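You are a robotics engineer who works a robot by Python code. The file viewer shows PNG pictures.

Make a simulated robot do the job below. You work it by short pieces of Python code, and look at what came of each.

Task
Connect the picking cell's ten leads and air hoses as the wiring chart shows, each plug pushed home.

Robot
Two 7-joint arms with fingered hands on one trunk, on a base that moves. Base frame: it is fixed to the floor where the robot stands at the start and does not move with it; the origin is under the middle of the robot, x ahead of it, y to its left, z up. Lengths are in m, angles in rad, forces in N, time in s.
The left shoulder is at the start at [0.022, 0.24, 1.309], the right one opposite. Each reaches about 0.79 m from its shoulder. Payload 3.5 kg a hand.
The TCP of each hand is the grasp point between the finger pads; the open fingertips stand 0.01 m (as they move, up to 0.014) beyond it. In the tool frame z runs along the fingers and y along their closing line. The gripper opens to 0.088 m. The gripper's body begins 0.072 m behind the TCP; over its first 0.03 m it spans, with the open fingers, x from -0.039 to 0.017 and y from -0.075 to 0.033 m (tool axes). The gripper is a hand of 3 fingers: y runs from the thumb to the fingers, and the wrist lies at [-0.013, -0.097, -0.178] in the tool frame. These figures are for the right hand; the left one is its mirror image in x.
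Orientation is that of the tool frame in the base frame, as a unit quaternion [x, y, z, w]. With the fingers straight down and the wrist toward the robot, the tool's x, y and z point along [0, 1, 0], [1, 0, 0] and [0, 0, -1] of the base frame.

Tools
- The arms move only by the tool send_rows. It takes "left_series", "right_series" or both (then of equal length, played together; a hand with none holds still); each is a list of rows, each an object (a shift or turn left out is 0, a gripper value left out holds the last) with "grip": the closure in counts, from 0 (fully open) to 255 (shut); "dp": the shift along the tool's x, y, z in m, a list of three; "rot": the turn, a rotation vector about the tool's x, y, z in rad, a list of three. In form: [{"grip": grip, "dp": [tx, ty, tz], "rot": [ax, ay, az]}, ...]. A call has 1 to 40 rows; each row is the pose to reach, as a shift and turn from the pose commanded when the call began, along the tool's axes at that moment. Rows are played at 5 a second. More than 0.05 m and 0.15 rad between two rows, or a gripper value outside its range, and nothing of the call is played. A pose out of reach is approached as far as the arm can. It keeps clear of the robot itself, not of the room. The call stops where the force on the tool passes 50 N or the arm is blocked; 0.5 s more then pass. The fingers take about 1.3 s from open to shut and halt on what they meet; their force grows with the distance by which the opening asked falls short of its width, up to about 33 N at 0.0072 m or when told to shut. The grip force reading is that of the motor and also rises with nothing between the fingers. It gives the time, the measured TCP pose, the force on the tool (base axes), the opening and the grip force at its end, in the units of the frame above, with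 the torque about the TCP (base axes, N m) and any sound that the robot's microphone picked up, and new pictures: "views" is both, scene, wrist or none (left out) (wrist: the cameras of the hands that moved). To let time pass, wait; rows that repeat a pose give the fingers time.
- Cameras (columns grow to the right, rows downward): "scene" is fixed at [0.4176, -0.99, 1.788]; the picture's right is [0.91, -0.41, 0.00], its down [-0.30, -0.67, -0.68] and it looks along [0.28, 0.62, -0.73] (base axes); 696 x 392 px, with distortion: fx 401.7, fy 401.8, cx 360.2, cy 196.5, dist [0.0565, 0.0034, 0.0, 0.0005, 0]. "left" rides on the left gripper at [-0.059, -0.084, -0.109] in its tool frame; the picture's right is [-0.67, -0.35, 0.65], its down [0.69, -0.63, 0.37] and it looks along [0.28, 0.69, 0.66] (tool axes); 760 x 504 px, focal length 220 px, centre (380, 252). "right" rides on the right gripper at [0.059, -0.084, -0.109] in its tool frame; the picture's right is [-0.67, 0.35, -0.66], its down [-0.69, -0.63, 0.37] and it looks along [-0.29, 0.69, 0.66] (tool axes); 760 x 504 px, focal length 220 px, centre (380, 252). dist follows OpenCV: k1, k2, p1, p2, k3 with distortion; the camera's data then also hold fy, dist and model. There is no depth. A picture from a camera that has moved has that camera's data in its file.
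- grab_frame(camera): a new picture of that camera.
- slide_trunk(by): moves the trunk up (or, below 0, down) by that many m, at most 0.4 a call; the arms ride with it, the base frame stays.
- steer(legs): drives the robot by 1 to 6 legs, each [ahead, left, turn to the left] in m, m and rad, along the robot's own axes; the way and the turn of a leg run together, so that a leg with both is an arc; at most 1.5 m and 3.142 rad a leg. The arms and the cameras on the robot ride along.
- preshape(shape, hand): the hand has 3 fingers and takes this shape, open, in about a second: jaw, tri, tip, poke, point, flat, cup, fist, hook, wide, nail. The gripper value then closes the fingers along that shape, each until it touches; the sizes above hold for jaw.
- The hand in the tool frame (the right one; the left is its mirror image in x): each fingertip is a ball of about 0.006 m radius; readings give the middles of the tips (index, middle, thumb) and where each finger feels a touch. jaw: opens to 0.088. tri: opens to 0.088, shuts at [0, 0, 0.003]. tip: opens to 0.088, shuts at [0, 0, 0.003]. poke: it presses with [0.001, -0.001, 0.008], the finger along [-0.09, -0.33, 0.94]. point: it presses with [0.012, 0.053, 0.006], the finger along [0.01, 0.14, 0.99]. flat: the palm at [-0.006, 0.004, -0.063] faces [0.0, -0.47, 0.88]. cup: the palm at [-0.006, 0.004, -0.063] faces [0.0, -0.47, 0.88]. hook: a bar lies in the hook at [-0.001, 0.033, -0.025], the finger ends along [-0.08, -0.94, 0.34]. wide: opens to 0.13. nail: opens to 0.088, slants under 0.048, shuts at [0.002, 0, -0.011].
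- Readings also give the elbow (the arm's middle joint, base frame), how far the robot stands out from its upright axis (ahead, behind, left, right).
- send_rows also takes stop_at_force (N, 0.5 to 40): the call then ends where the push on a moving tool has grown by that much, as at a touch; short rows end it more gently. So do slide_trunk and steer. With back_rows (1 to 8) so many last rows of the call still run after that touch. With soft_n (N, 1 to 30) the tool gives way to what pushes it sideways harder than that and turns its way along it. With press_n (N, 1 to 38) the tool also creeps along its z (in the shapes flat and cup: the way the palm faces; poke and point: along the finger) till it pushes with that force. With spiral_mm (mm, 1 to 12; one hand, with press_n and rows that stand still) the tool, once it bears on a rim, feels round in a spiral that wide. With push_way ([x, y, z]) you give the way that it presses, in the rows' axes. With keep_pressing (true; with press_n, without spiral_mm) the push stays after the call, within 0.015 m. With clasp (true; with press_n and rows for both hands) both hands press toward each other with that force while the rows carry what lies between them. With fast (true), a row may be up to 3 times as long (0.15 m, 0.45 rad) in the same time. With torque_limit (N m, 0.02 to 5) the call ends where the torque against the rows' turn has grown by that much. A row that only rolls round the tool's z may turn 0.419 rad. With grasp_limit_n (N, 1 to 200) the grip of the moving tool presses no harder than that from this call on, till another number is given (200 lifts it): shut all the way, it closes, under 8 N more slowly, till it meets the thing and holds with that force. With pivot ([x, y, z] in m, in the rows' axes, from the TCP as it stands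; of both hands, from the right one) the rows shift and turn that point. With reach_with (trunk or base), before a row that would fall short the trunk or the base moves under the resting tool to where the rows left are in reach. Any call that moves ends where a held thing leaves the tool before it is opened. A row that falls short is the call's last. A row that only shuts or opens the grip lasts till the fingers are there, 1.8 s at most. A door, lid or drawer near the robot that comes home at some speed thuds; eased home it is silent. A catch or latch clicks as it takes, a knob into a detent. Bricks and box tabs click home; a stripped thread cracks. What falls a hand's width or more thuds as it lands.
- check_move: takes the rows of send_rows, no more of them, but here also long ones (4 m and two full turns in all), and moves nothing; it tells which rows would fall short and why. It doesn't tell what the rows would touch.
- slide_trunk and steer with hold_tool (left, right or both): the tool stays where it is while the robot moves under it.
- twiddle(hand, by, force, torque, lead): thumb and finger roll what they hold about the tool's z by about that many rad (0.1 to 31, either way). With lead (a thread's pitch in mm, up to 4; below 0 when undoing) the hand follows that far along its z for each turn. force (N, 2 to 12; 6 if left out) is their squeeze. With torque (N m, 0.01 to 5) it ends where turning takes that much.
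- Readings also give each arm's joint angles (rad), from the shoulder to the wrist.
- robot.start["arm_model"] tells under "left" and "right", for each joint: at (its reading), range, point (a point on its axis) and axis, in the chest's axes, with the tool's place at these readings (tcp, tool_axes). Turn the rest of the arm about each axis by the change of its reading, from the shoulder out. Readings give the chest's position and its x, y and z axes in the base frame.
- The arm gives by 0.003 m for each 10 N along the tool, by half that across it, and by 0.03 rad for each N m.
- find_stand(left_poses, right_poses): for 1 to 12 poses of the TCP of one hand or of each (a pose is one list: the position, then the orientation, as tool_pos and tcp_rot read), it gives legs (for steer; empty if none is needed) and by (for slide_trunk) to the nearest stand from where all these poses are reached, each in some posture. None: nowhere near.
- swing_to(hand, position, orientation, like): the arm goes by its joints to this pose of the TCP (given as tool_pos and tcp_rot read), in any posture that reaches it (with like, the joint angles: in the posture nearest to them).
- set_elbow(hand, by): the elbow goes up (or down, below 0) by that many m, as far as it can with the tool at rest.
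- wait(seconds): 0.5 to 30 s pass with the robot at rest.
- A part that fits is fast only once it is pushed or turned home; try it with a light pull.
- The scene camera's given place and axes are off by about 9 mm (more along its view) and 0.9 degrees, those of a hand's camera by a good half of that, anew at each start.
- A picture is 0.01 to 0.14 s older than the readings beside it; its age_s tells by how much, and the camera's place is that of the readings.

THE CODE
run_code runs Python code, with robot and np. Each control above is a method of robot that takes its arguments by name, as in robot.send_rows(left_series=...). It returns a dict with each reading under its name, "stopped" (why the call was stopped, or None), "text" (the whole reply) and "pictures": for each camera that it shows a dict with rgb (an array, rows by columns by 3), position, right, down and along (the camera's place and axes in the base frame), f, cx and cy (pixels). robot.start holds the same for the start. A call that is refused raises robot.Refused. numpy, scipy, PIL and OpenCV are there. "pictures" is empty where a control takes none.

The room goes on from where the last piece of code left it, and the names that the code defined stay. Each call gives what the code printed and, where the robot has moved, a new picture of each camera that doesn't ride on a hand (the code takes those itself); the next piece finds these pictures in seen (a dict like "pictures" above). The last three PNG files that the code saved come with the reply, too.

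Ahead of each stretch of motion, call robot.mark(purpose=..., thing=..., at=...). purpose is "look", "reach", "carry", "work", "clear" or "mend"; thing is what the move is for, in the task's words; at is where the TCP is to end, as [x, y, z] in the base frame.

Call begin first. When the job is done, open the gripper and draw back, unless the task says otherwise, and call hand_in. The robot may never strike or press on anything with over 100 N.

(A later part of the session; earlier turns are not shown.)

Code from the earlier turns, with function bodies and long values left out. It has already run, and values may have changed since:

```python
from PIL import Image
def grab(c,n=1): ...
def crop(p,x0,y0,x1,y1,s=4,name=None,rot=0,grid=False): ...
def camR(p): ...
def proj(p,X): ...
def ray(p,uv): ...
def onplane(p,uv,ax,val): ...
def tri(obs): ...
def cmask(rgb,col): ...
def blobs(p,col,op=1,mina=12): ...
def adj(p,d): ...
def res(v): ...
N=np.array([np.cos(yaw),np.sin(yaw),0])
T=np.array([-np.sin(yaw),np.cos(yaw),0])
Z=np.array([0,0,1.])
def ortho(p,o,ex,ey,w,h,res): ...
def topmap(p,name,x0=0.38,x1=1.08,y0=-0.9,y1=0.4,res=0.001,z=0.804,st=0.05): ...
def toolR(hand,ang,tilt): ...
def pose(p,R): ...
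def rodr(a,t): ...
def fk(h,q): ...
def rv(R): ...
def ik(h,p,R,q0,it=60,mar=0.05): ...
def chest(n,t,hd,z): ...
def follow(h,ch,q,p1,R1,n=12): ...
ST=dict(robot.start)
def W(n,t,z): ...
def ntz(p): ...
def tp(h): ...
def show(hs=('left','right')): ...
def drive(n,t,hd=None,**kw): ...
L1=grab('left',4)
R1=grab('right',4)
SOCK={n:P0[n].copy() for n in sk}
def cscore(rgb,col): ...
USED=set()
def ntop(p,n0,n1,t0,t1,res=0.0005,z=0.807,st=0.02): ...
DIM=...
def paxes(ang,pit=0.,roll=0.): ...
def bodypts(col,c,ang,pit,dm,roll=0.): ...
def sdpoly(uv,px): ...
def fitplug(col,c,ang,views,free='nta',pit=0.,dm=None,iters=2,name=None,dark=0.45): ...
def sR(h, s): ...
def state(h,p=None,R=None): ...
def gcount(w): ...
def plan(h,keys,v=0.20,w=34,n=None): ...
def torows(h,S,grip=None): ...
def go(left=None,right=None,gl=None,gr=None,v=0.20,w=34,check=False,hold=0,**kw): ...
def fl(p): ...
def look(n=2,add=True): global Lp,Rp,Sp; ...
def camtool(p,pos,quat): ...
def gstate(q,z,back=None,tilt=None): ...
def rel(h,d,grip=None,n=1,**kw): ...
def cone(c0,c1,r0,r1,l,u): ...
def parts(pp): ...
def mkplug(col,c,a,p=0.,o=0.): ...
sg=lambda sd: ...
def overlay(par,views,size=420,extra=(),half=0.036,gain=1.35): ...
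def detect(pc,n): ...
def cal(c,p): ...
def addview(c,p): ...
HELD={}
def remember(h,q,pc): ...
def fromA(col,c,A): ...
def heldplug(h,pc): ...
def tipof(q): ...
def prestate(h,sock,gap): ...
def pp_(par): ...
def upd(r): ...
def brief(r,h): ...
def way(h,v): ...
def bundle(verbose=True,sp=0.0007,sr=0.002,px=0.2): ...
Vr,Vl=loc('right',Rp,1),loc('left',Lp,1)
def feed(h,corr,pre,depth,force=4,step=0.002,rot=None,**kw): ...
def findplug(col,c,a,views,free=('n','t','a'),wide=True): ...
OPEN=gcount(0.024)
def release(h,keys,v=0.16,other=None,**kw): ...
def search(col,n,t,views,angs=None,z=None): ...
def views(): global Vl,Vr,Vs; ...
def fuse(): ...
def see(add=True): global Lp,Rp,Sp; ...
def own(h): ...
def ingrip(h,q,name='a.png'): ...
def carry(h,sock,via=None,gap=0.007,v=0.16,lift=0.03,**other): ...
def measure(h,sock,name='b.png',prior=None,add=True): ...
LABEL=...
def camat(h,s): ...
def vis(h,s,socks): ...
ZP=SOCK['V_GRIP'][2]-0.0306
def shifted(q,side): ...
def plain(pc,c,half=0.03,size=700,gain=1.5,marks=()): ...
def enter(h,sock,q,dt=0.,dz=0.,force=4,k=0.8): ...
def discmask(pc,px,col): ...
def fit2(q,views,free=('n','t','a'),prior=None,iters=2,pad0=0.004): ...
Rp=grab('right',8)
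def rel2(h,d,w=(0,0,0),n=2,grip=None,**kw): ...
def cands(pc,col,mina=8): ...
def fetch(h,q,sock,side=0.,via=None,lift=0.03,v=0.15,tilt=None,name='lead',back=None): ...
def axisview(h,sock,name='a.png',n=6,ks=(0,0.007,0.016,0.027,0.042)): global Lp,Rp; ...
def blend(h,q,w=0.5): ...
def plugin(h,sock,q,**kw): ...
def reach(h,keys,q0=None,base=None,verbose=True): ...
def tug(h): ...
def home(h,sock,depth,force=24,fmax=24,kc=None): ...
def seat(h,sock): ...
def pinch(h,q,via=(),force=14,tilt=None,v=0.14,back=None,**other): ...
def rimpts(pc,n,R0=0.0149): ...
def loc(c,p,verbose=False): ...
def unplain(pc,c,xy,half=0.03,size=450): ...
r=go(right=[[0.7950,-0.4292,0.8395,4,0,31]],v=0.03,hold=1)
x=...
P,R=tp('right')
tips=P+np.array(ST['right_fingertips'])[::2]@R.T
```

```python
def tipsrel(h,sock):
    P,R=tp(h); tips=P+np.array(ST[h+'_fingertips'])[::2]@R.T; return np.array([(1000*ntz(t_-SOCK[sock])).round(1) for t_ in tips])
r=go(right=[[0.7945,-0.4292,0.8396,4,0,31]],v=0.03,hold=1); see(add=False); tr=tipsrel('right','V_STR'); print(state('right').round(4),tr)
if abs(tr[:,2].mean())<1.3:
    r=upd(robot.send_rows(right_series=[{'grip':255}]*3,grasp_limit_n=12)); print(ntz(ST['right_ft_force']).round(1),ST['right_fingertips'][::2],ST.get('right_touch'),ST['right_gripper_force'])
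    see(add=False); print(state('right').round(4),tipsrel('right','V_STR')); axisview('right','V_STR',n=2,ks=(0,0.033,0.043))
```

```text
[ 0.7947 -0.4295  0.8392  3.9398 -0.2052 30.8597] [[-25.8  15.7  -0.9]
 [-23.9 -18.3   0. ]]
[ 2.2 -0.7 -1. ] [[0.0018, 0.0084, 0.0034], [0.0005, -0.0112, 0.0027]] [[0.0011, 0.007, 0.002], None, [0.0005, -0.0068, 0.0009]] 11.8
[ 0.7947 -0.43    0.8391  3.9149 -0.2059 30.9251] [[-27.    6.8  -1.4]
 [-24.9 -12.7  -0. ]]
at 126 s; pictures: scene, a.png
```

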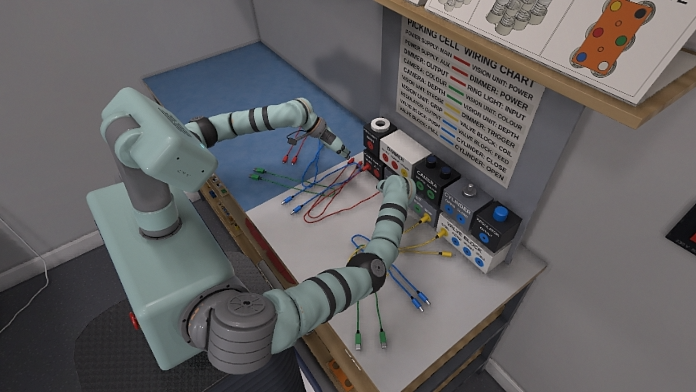

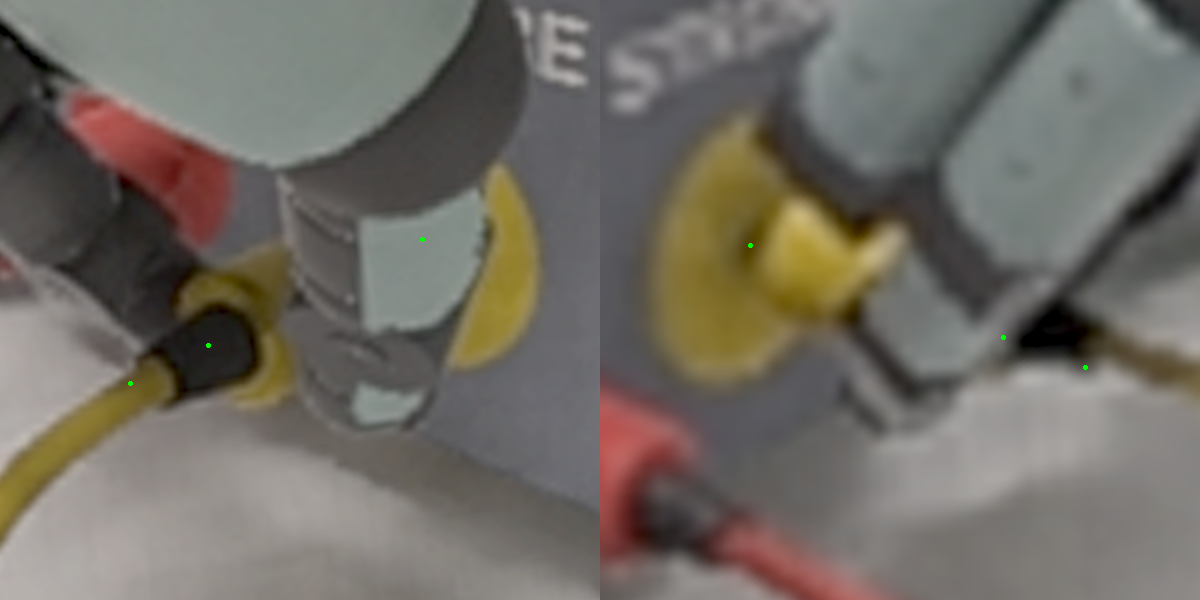

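```python
r=rel2('right',[0,0,0],n=1,grip=gcount(0.017))
r=rel2('right',[-0.0135,0.0014,0.0005],n=3)
see(add=False); tr=tipsrel('right','V_STR'); print(state('right').round(4),tr)
x=fit2(mkplug('y',SOCK['V_STR']-0.019*N,0.),[Vr,Vl],free=('n','t','z','a','p'),prior=dict(n=.006,t=.002,z=.002,a=.1,p=.1),iters=4); print(pp_(x),(1000*ntz(tipof(x)-SOCK['V_STR'])).round(1))
if abs(tr[:,2].mean())<1.5:
    r=upd(robot.send_rows(right_series=[{'grip':255}]*3,grasp_limit_n=10)); print(ntz(ST['right_ft_force']).round(1),ST['right_fingertips'][::2],ST.get('right_touch'),ST['right_gripper_force'])
    see(add=False); print(state('right').round(4),tipsrel('right','V_STR')); axisview('right','V_STR',n=2,ks=(0,0.033,0.043))
```

```text
F [0.3 0.2 0.1] M [0. 0. 0.] gf 0.1 [[0.0007, 0.0131, 0.0032], [0.0, -0.0153, 0.0016]]  HEARD None
F [ 0.4 -0.5  0.1] M [-0.03  0.01  0.02] gf 0.0 [[0.0001, 0.0135, 0.0041], [0.0, -0.0153, 0.0016]]  HEARD None
[ 0.7805 -0.4281  0.839   3.9527 -0.2632 30.9264] [[-39.8  14.   -1.2]
 [-39.  -14.8   1.1]]
n 0.8052 t -0.4288 z 0.8346 a -6.8 p 2.7 o 0.0 rms 0.238 nv 2 [ 8.7 -3.4 -0.8]
[-3.  -0.5 -0.2] [[0.0003, 0.0034, 0.0038], [-0.0014, -0.0083, 0.0021]] [[0.0014, 0.0015, 0.0037], None, [-0.0009, -0.0055, 0.0033]] 10.2
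[ 0.7796 -0.4275  0.8397  3.9742 -0.2117 30.8885] [[-40.3   4.5  -0.3]
 [-38.9  -7.2   2.1]]
at 130 s; pictures: scene, a.png
```

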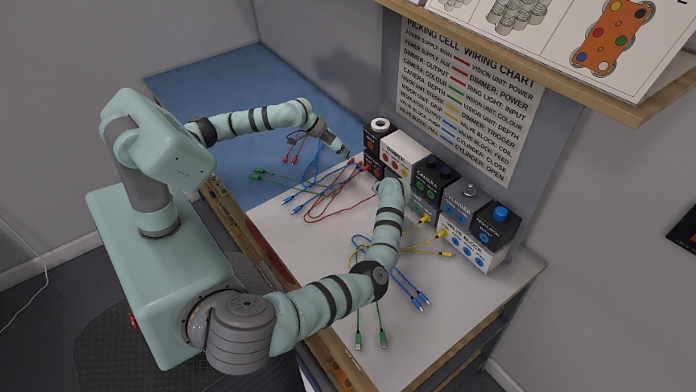

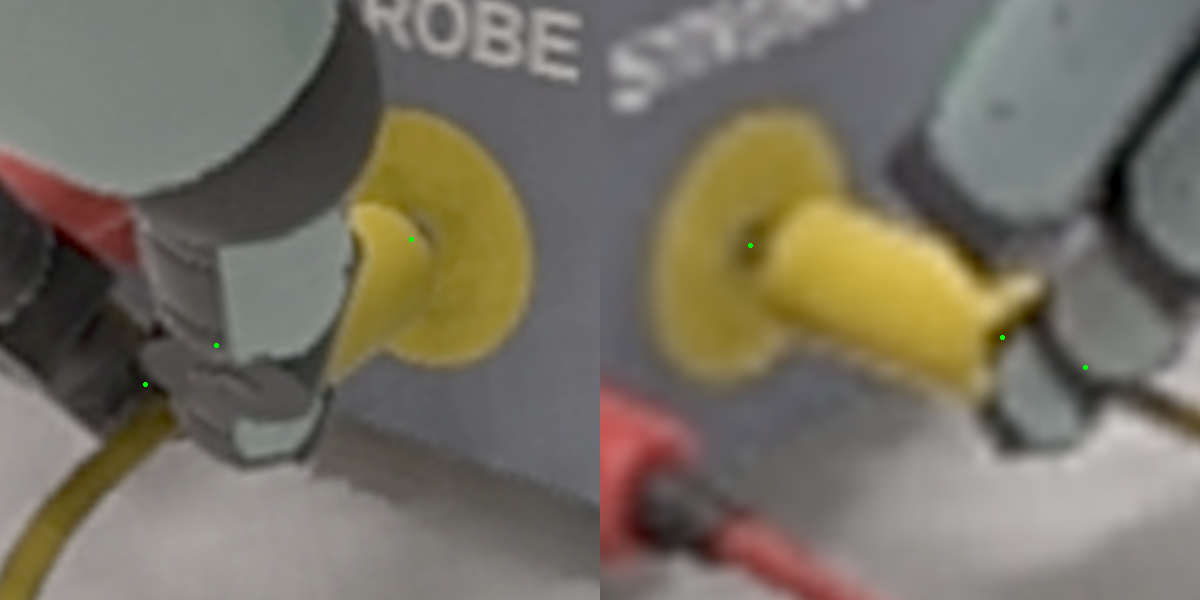

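```python
robot.mark(purpose='work',thing='yellow lead plug into VISION UNIT: STROBE',at=fl(SOCK['V_STR']-0.034*N))
r=rel2('right',[0.0145,-0.0003,-0.0003],n=8,stop_at_force=20); see(add=False); print(state('right').round(4),tipsrel('right','V_STR'),ST.get('right_touch')); axisview('right','V_STR',n=2,ks=(0,0.027,0.037))
```

```text
F [-19.9   0.9   4.3] M [-0.04  0.1   0.05] gf 10.0 [[0.002, 0.0035, 0.0041], [0.0045, -0.0093, 0.0019]]  HEARD None
[ 0.7889 -0.426   0.8418  4.1455 -0.0077 30.5954] [[-32.4   6.    0.7]
 [-34.7  -7.    1.3]] [[0.0008, 0.0021, 0.0052], None, [0.0054, -0.0061, 0.0041]]
at 132 s; pictures: scene, a.png
```

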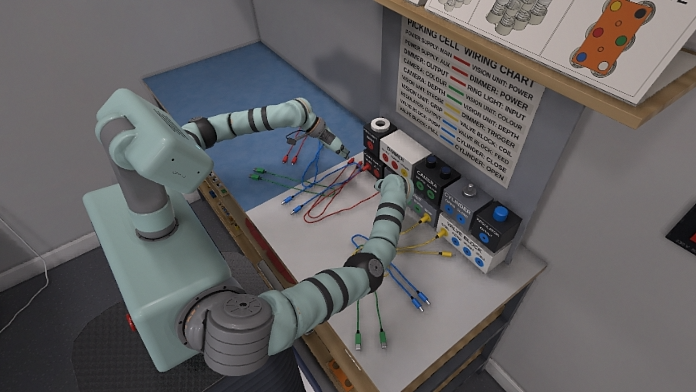

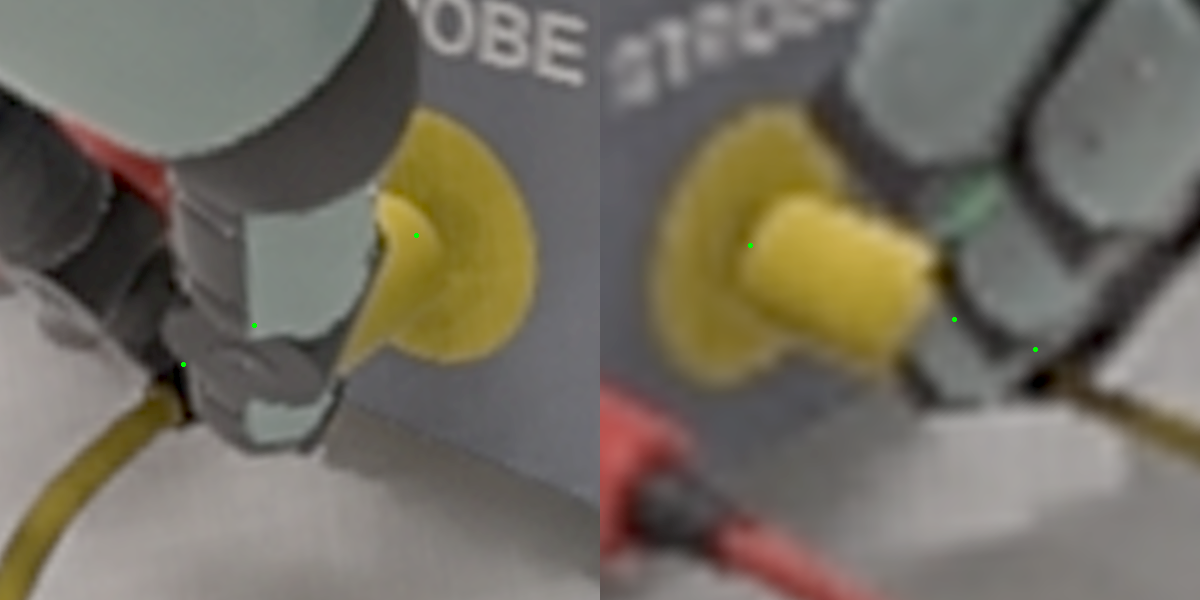

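```python
c=SOCK['V_STR']-0.02*N
X,e=tri([(Vr,unplain(Vr,c,(172,405),size=600)),(Vl,unplain(Vl,c,(1060-600,385),size=600))]); print('boot end',(1000*ntz(X-SOCK['V_STR'])).round(1),e)
crop(Rp,330,260,420,350,9,'b.png')
ims=[]
for dn,pt in ((0.0175,4),(0.0155,4)):
    x=mkplug('y',SOCK['V_STR']-dn*N+W(0,-0.0005,-0.0012),np.radians(1),np.radians(pt)); ims.append(np.array(overlay(x,[Vr,Vl],size=560,half=0.03,gain=1.6)))
Image.fromarray(np.vstack(ims)).save('a.png')
```

```text
boot end [-39.5  -0.7  -3.2] [array([-0.2, -0.1]), array([-0.1,  0.1])]
at 132 s; pictures: b.png, a.png
```

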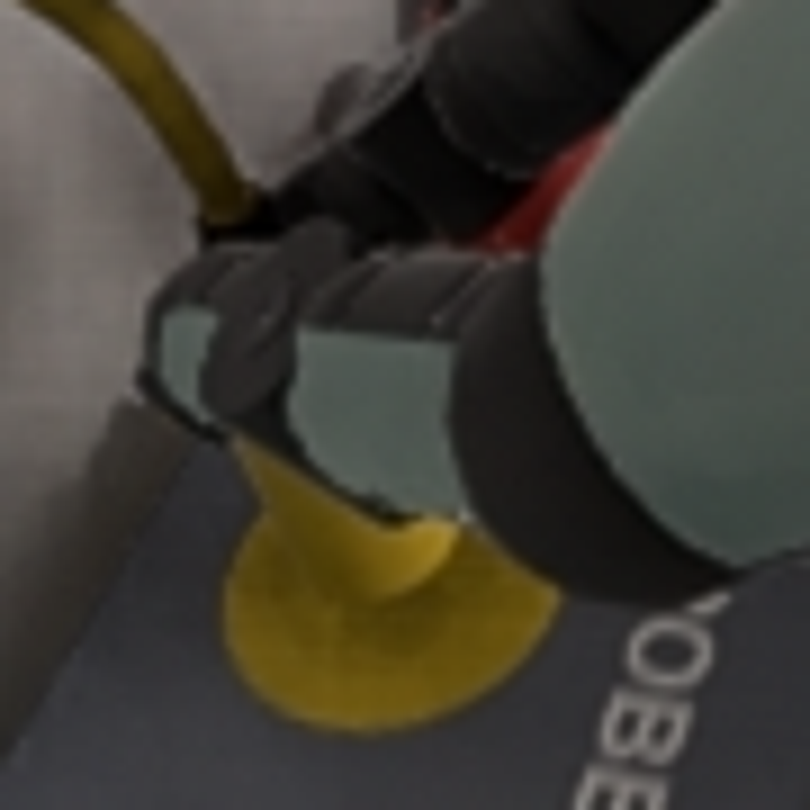

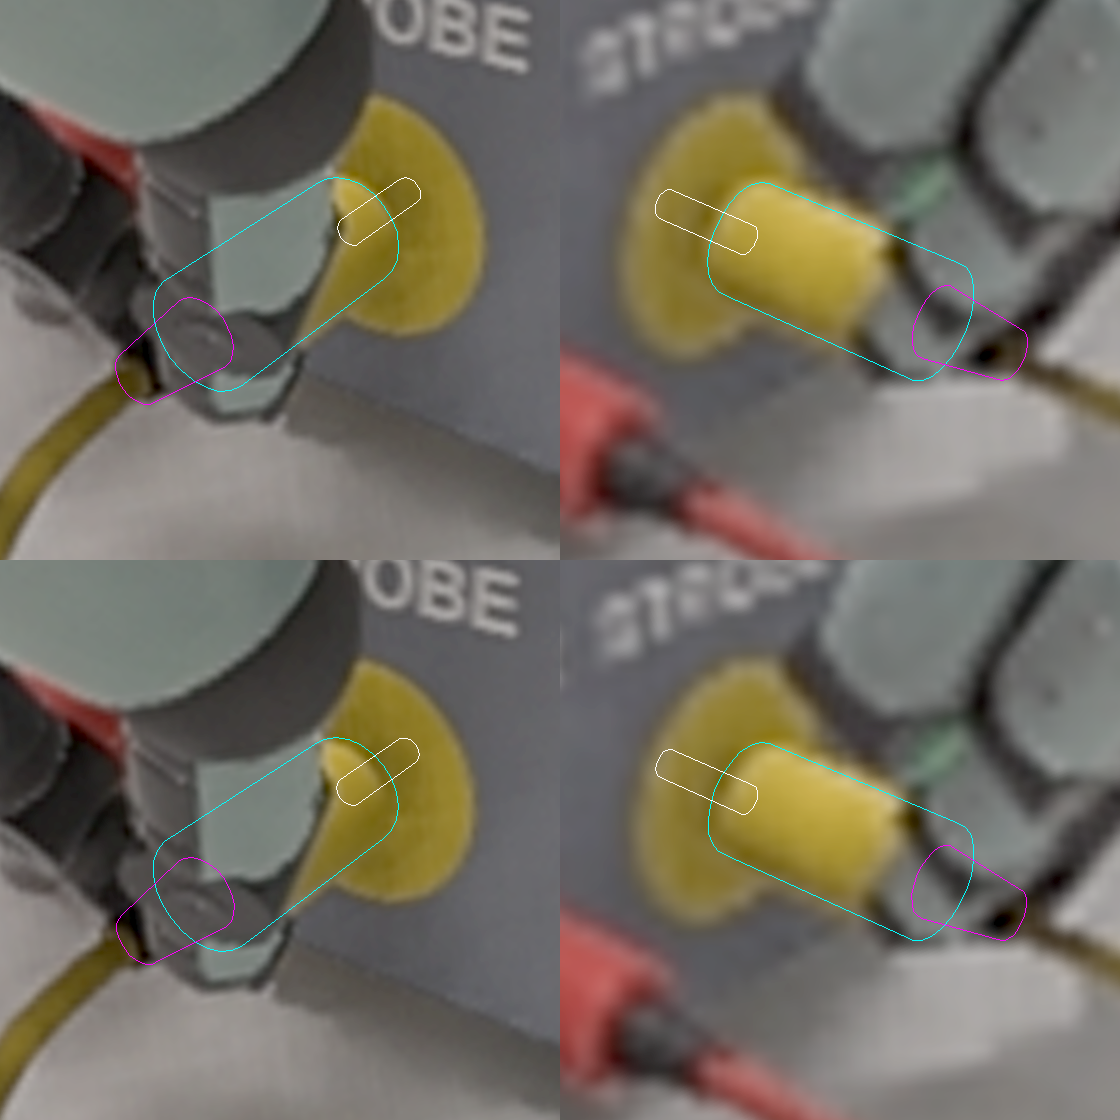

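```python
r=rel2('right',[0,0.0003,0.0025],n=2)
if not r.get('heard'): r=rel2('right',[0.004,0,0.0005],n=3,stop_at_force=10)
see(add=False); print(state('right').round(4),tipsrel('right','V_STR'),ST.get('right_touch')); axisview('right','V_STR',n=2,ks=(0,0.027,0.037))
```

```text
F [-12.5   2.    1.4] M [0.02 0.07 0.  ] gf 4.9 [[0.0009, 0.0034, 0.0025], [0.004, -0.0102, 0.0031]]  HEARD snap
[ 0.7917 -0.4261  0.8436  4.0933 -0.1013 30.7197] [[-29.4   5.8   4.4]
 [-30.8  -8.    2.3]] [[0.0012, 0.0013, 0.0051], None, [0.004, -0.0062, 0.0038]]
at 133 s; pictures: scene, a.png
```

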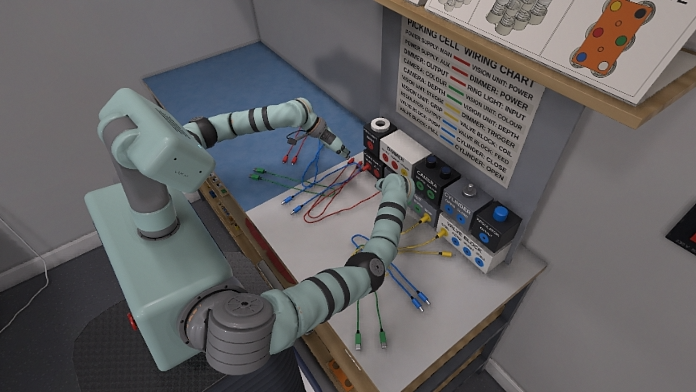

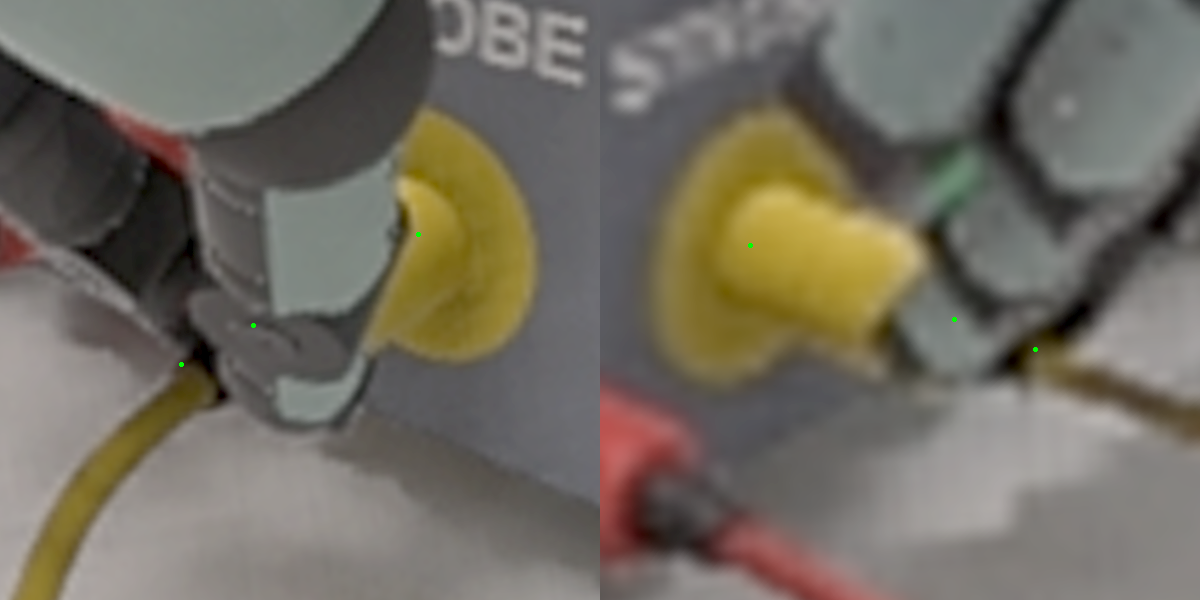

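```python
USED.add('V_STR'); Sp=grab('scene',6); Vs=cal('scene',Sp)
ntop(Vs,0.38,0.84,-0.88,-0.2,0.0006,st=0.05).save('a.png')
R1c=loc('right',R1); L1c=loc('left',L1)
G={}
for nm,n,t,a in (('a',0.4806,-0.755,-120),('b',0.4294,-0.72,-123)):
    x=fit2(mkplug('g',W(n,t,ZP-0.002),np.radians(a)),[R1c,Vs],free=('n','t','a','L','r','h'),iters=4,pad0=0.006); print(pp_(x),x['L'],x['r'],x['h']); G[nm]=x
Image.fromarray(np.vstack([overlay(G[k],[R1c,Vs],size=400) for k in 'ab'])).save('b.png')
```

```text
n 0.4836 t -0.7548 z 0.8040 a -120.5 p 0.0 o 0.0 rms 0.083 nv 2 0.02657584593681718 0.0070826105947402835 0.004050060928916383
n 0.4324 t -0.7203 z 0.8040 a -123.0 p 0.0 o 0.0 rms 0.066 nv 2 0.026051956683269383 0.006832377961703282 0.005282940466441096
at 133 s; pictures: a.png, b.png
```

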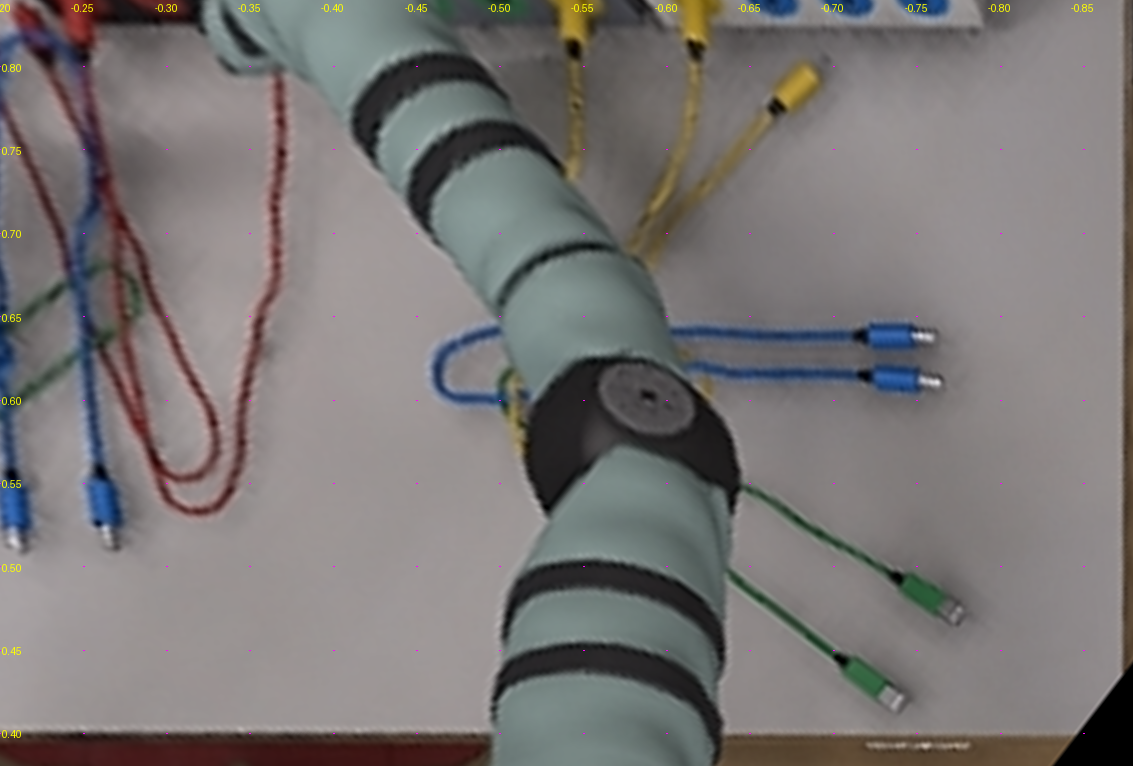

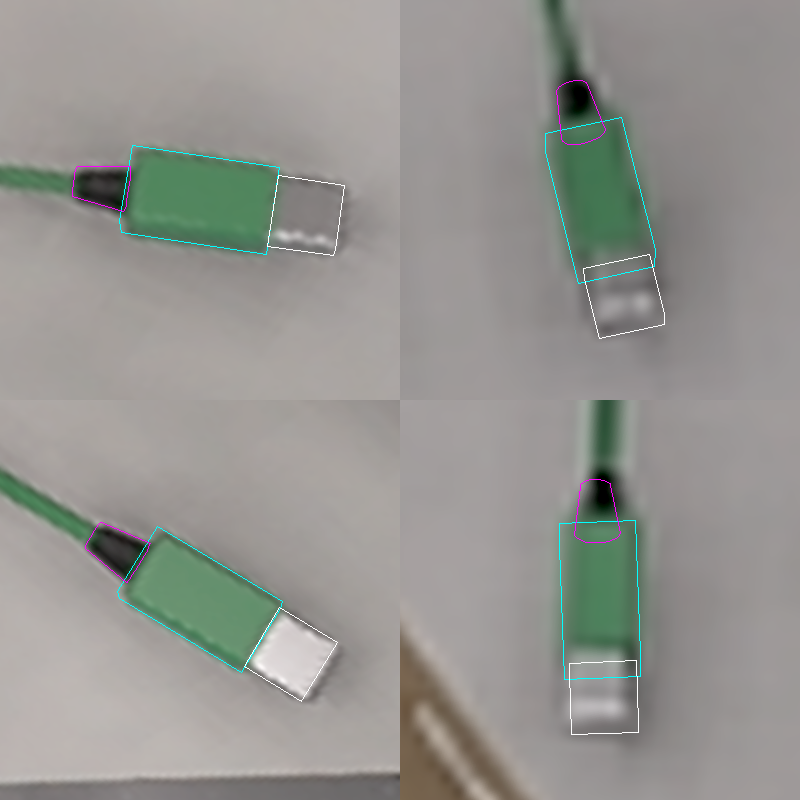

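```python
DIM['g'].update(L=0.0262,r=0.0071,h=0.0046,pin=0.012,bl=0.0098); ZG=0.7996+0.0046
G={k:fit2(mkplug('g',W(x['n'],x['t'],ZG),x['a']),[R1c,Vs]) for k,x in G.items()}
for k in 'ba':
  for tl in (32,25):
    print(k,tl); reach('right',[[0.62,-0.56,0.92,-50,0,tl],gstate(G[k],0.85,tilt=tl),gstate(G[k],0.81,tilt=tl)])
    go(right=[[0.76,-0.43,0.88,0,0,31],[0.62,-0.56,0.92,-50,0,tl],gstate(G[k],0.85,tilt=tl),gstate(G[k],0.81,tilt=tl)],check=True)
Rp=grab('right',8); Vr=loc('right',Rp)
Image.fromarray((255*(ortho(Vr,SOCK['V_COL']+0.022*T+0.03*Z,-T,-Z,900,500,0.0001)/255.)**0.6).astype(np.uint8)).save('a.png')
```

```text
b 32
[  0.62  -0.56   0.92 -50.     0.    32.  ] err 0.1 q [ 0.85  0.48 -0.73  2.12  0.93 -2.13  0.92] elbow [ 0.41 -0.8   0.95]
[   0.437   -0.714    0.85  -123.359    0.      32.   ] err 0.0 q [ 0.07 -0.07 -0.46  2.34  0.14 -2.8   1.43] elbow [ 0.19 -0.68  0.84]
[   0.437   -0.714    0.81  -123.359    0.      32.   ] err 0.1 q [ 0.02  0.02 -0.49  2.26  0.14 -2.68  1.51] elbow [ 0.17 -0.71  0.84]
24 rows: every row is in reach
right fingertips at the last pose, as now bent (base frame): [[0.588, -0.603, 0.803], [0.591, -0.582, 0.85], [0.577, -0.596, 0.801]]
b 25
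[  0.62  -0.56   0.92 -50.     0.    25.  ] err 0.1 q [ 0.91  0.58 -0.74  2.11  1.07 -2.02  0.99] elbow [ 0.42 -0.82  0.97]
[   0.437   -0.714    0.85  -123.359    0.      25.   ] err 0.0 q [ 0.05 -0.03 -0.44  2.41  0.26 -2.8   1.51] elbow [ 0.18 -0.69  0.84]
[   0.437   -0.714    0.81  -123.359    0.      25.   ] err 0.1 q [ 0.01  0.07 -0.48  2.33  0.26 -2.67  1.59] elbow [ 0.17 -0.73  0.84]
25 rows: every row is in reach
right fingertips at the last pose, as now bent (base frame): [[0.588, -0.603, 0.803], [0.589, -0.588, 0.852], [0.577, -0.595, 0.801]]
a 32
[  0.62  -0.56   0.92 -50.     0.    32.  ] err 0.1 q [ 0.85  0.48 -0.73  2.12  0.93 -2.13  0.92] elbow [ 0.41 -0.8   0.95]
[   0.488   -0.748    0.85  -120.607    0.      32.   ] err 0.0 q [ 0.21  0.07 -0.32  2.26  0.38 -2.81  1.45] elbow [ 0.23 -0.72  0.84]
[   0.488   -0.748    0.81  -120.607    0.      32.   ] err 0.1 q [ 0.17  0.16 -0.38  2.18  0.37 -2.68  1.52] elbow [ 0.22 -0.75  0.84]
24 rows: every row is in reach
right fingertips at the last pose, as now bent (base frame): [[0.645, -0.625, 0.803], [0.647, -0.605, 0.851], [0.634, -0.619, 0.802]]
a 25
[  0.62  -0.56   0.92 -50.     0.    25.  ] err 0.1 q [ 0.91  0.58 -0.74  2.11  1.07 -2.02  0.99] elbow [ 0.42 -0.82  0.97]
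[   0.488   -0.748    0.85  -120.607    0.      25.   ] err 0.0 q [ 0.19  0.11 -0.29  2.33  0.52 -2.81  1.54] elbow [ 0.23 -0.74  0.84]
[   0.488   -0.748    0.81  -120.607    0.      25.   ] err 0.1 q [ 0.15  0.23 -0.37  2.25  0.5  -2.65  1.62] elbow [ 0.22 -0.77  0.84]
24 rows: every row is in reach
right fingertips at the last pose, as now bent (base frame): [[0.645, -0.625, 0.803], [0.645, -0.61, 0.853], [0.634, -0.618, 0.802]]
at 133 s; pictures: scene, a.png
```

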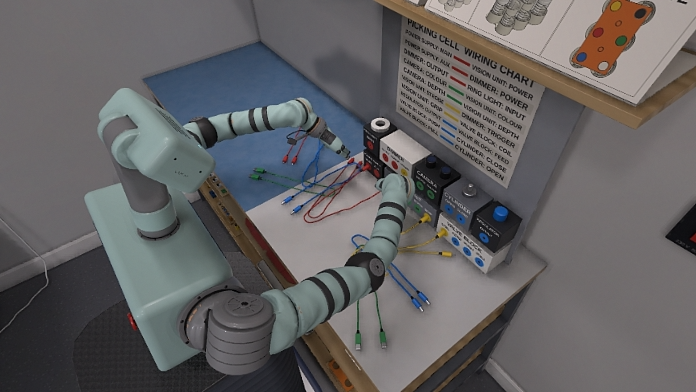

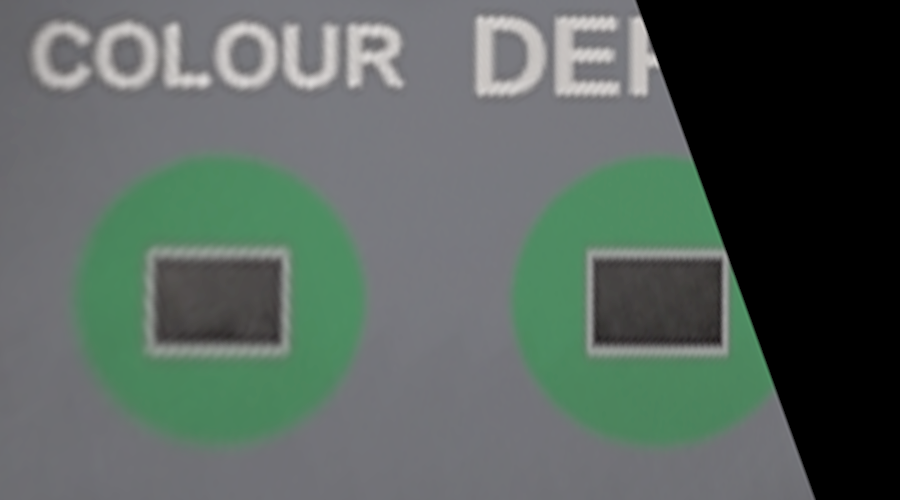

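```python
robot.mark(purpose='clear',thing='yellow lead plug in VISION UNIT: STROBE',at=fl(W(0.76,-0.435,0.88)))
r=rel2('right',[-0.006,0,0],n=2,grip=OPEN)
robot.mark(purpose='reach',thing='green lead plug',at=fl(G['b']['c']))
r=go(right=[[0.765,-0.432,0.868,2,0,31],[0.62,-0.56,0.92,-50,0,30],gstate(G['b'],0.85,back=0.014,tilt=28)],gr=gcount(0.026),hold=1); show(['right']); see()
x=fit2(G['b'],[Vr,R1c,Vs],free=('n','t','z','a','L','r','h'),iters=3); print(pp_(x),x['L'],x['r'],x['h'])
overlay(x,[Vr,R1c],size=600).save('a.png'); Image.fromarray(Rp['rgb']).save('b.png'); ntop(Vs,0.38,0.84,-0.88,-0.2,0.0006,st=0.05).save('c.png')
```

```text
F [-0.7  0.2  0.5] M [ 0.01 -0.04  0.04] gf 0.0 [[0.0008, 0.0203, 0.0029], [-0.0008, -0.0189, 0.0035]]  HEARD None
right ntz [ 0.4423 -0.7086  0.8486] F [-0.8 -0.3 -0.3] w 0.0252 gf 0.0 elb [ 0.19 -0.69  0.84] q [ 0.07 -0.06 -0.46  2.37  0.21 -2.82  1.5 ]
base [ 0.135 -0.48 ] 12.4 chest z 1.1445 t 139.4 stopped None
n 0.4326 t -0.7202 z 0.8072 a -125.6 p 0.0 o 0.0 rms 0.079 nv 3 0.025504778845461585 0.006551327706861169 0.006007131507531292
at 139 s; pictures: scene, a.png, b.png, c.png
```

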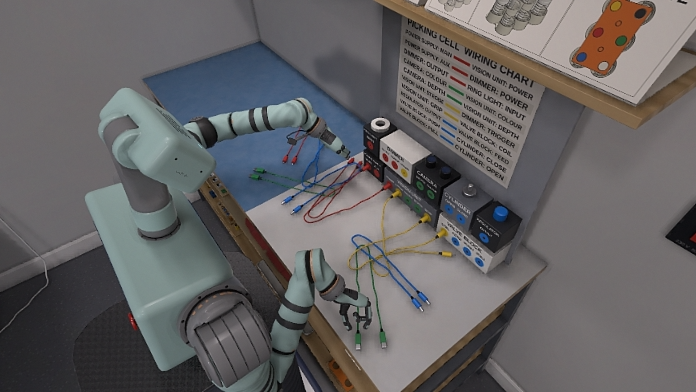

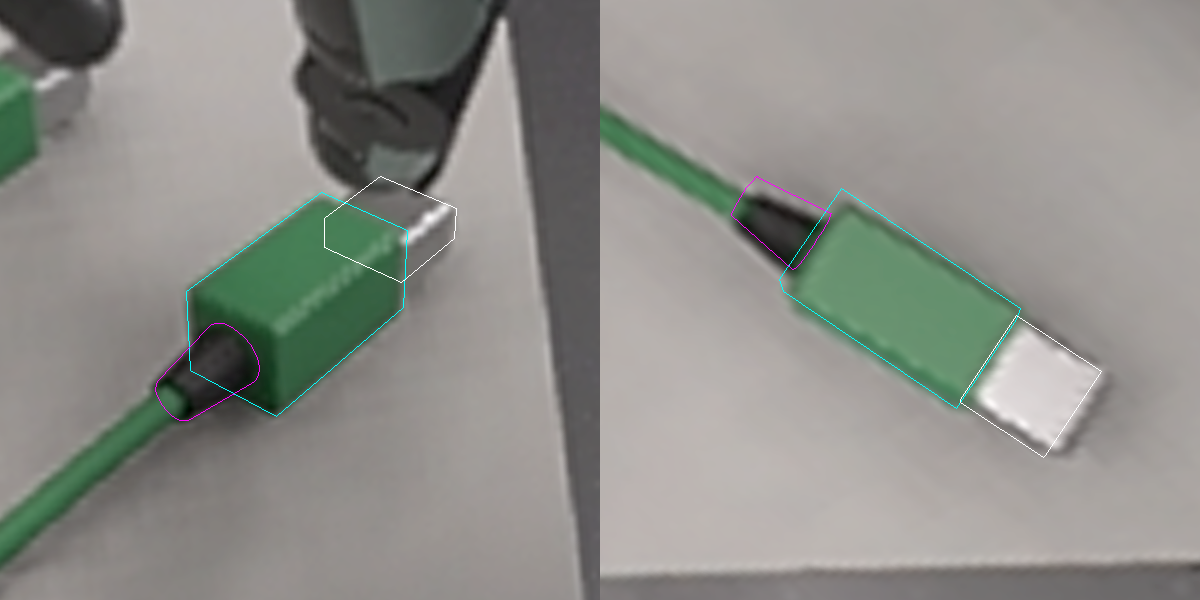

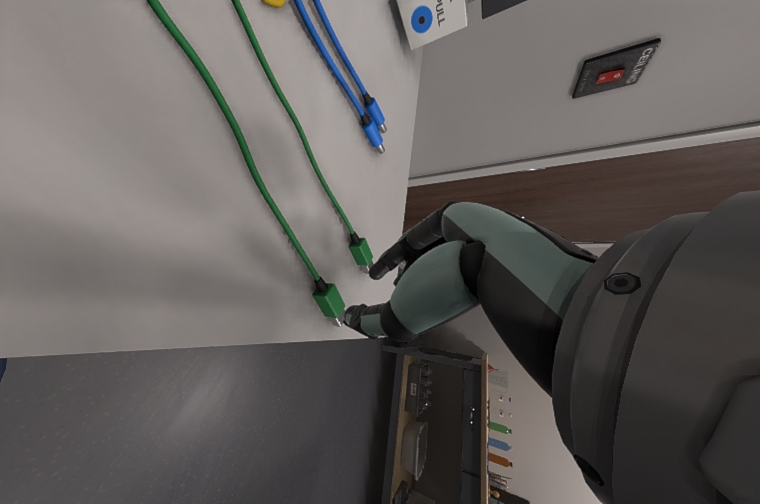

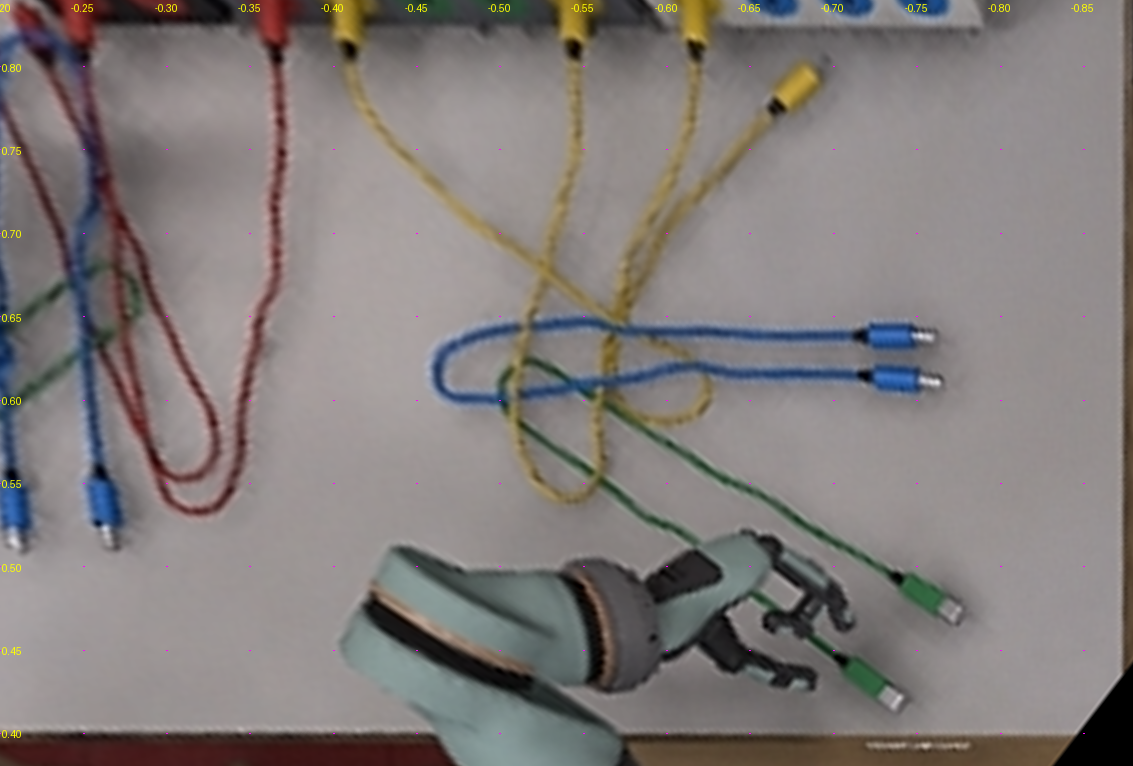

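```python
DIM['g'].update(L=0.026,r=0.0068,h=0.006,pin=0.012); ZG=ZP-0.0005
_parts=parts
def parts(pp):
    body,boot,pin,c,d=_parts(pp)
    if pp['col']=='g':
        d,l,u=paxes(pp['a'],pp['p'],pp.get('o',0)); f=c+d*pp['L']/2
        pin=np.array([f+d*k*pp['pin']+a*0.0058*l+bb*0.004*u for k in(0,1) for a in(1,-1) for bb in(1,-1)])
    return body,boot,pin,c,d
q=fit2(mkplug('g',W(x['n'],x['t'],ZG),x['a']),[Vr]); print(pp_(q)); q=fit2(q,[Vr,R1c]); print(pp_(q))
BACK=0.007
def fetch(h,q,sock,side=0.,via=None,lift=0.03,v=0.15,tilt=None,name='lead',back=None,force=14):
    robot.mark(purpose='reach',thing=name+' plug',at=fl(q['c']))
    if q['rms']>0.2 or not pinch(h,shifted(q,side),tilt=tilt,back=back,force=force): print('NOT PICKED'); return None
    q1=ingrip(h,q)
    robot.mark(purpose='carry',thing=name+' plug to '+LABEL[sock],at=fl(SOCK[sock]-0.035*N))
    r=carry(h,sock,lift=lift,v=v,via=via); return measure(h,sock)
def ingrip(h,q,name='a.png'):
    see(add=False); o,t=own(h); p,R=tp(h); ft=np.array(ST[h+'_fingertips']); mid=p+R@((ft[0]+ft[2])/2); l=paxes(q['a'])[1]
    q0=mkplug(q['col'],q['c']+l*((mid-q['c'])@l),q['a']); q1=fit2(q0,[o],prior=dict(n=.0015,t=.0015,a=.02)); remember(h,q1,o)
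    print('in grip',pp_(q1),'tool',HELD[h]['ct'].round(4)); 
    if name: overlay(q1,[o],size=360).save(name)
    return q1
qh=fetch('right',q,'V_COL',tilt=28,name='green lead',via=[[0.46,-0.59,0.85,-80,0,28],[0.51,-0.475,0.865,-25,0,28],[0.68,-0.47,0.868,0,0,28]],v=0.16)
```

```text
n 0.4330 t -0.7222 z 0.8055 a -125.7 p 0.0 o 0.0 rms 0.066 nv 1
n 0.4329 t -0.7214 z 0.8055 a -126.6 p 0.0 o 0.0 rms 0.118 nv 2
down [   0.4359   -0.7159    0.8107 -126.5081    0.035    27.7637] [ 0.   0.1 -0.1] None
pressed 0.8103 [-0.   0.4  1.9] [[0.0023, 0.0205, 0.0093], None, [0.003, -0.0224, 0.0089]]
shut 13.9 [[0.0001, 0.0102, 0.0047], [-0.0011, -0.0117, 0.0031]] [[0.0014, 0.0106, 0.0074], None, [0.0006, -0.0054, 0.0032]] None
in grip n 0.4346 t -0.7208 z 0.8055 a -126.1 p 0.0 o 0.0 rms 0.153 nv 1 tool [-0.0027  0.001   0.0073]
carried [ 0.7811 -0.4744  0.8404 -0.3596  0.0926 27.4675] [-0.5  0.4 -0.3] 0.0043 6.5 None None
pred n 0.7889 t -0.4741 z 0.8354 a 0.0 p -0.2 o -0.0 rms 0.000 nv  tip [-7.3 -1.5 -1.3] ns 4 9
fit  n 0.7882 t -0.4745 z 0.8349 a 0.6 p -2.7 o -0.0 rms 0.152 nv 2 tip [-8.1 -1.7 -2.9]
at 149 s; pictures: scene, a.png, b.png
```

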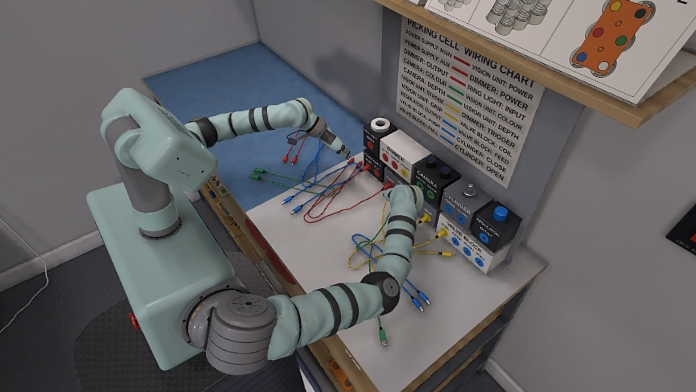

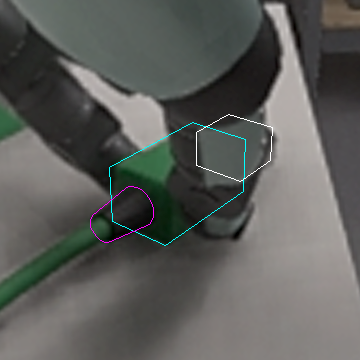

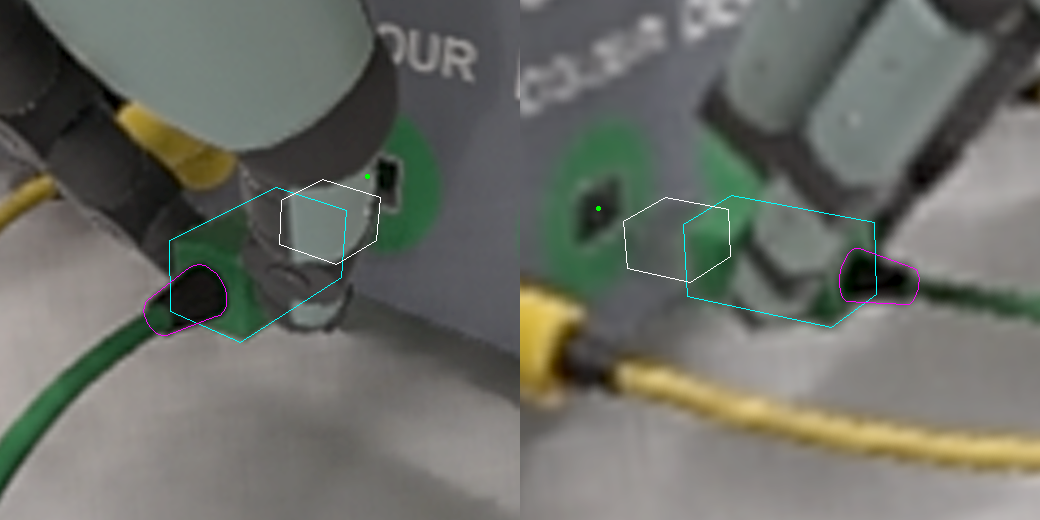

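```python
axisview('right','V_COL',ks=(0,0.008,0.020,0.046),n=8)
x=fit2(qh,[Vr,Vl],free=('n','t','z','a','p','o'),prior=dict(n=.002,t=.002,z=.002,a=.03,p=.1,o=.1),iters=3); print(pp_(x),(1000*ntz(tipof(x)-SOCK['V_COL'])).round(1))
overlay(x,[Vr,Vl],size=650,half=0.03,gain=1.6,extra=[SOCK['V_COL']]).save('b.png'); print(ST['right_fingertips'],ST.get('right_touch'))
```

```text
n 0.7882 t -0.4745 z 0.8348 a 0.8 p -3.0 o -2.5 rms 0.148 nv 2 [-8.1 -1.6 -3.1]
[[0.0009, 0.01, 0.0036], [-0.0066, -0.0027, -0.0496], [-0.0011, -0.0117, 0.0031]] [[0.0001, 0.0072, 0.0035], None, [-0.0004, -0.0068, 0.0032]]
at 149 s; pictures: a.png, b.png
```

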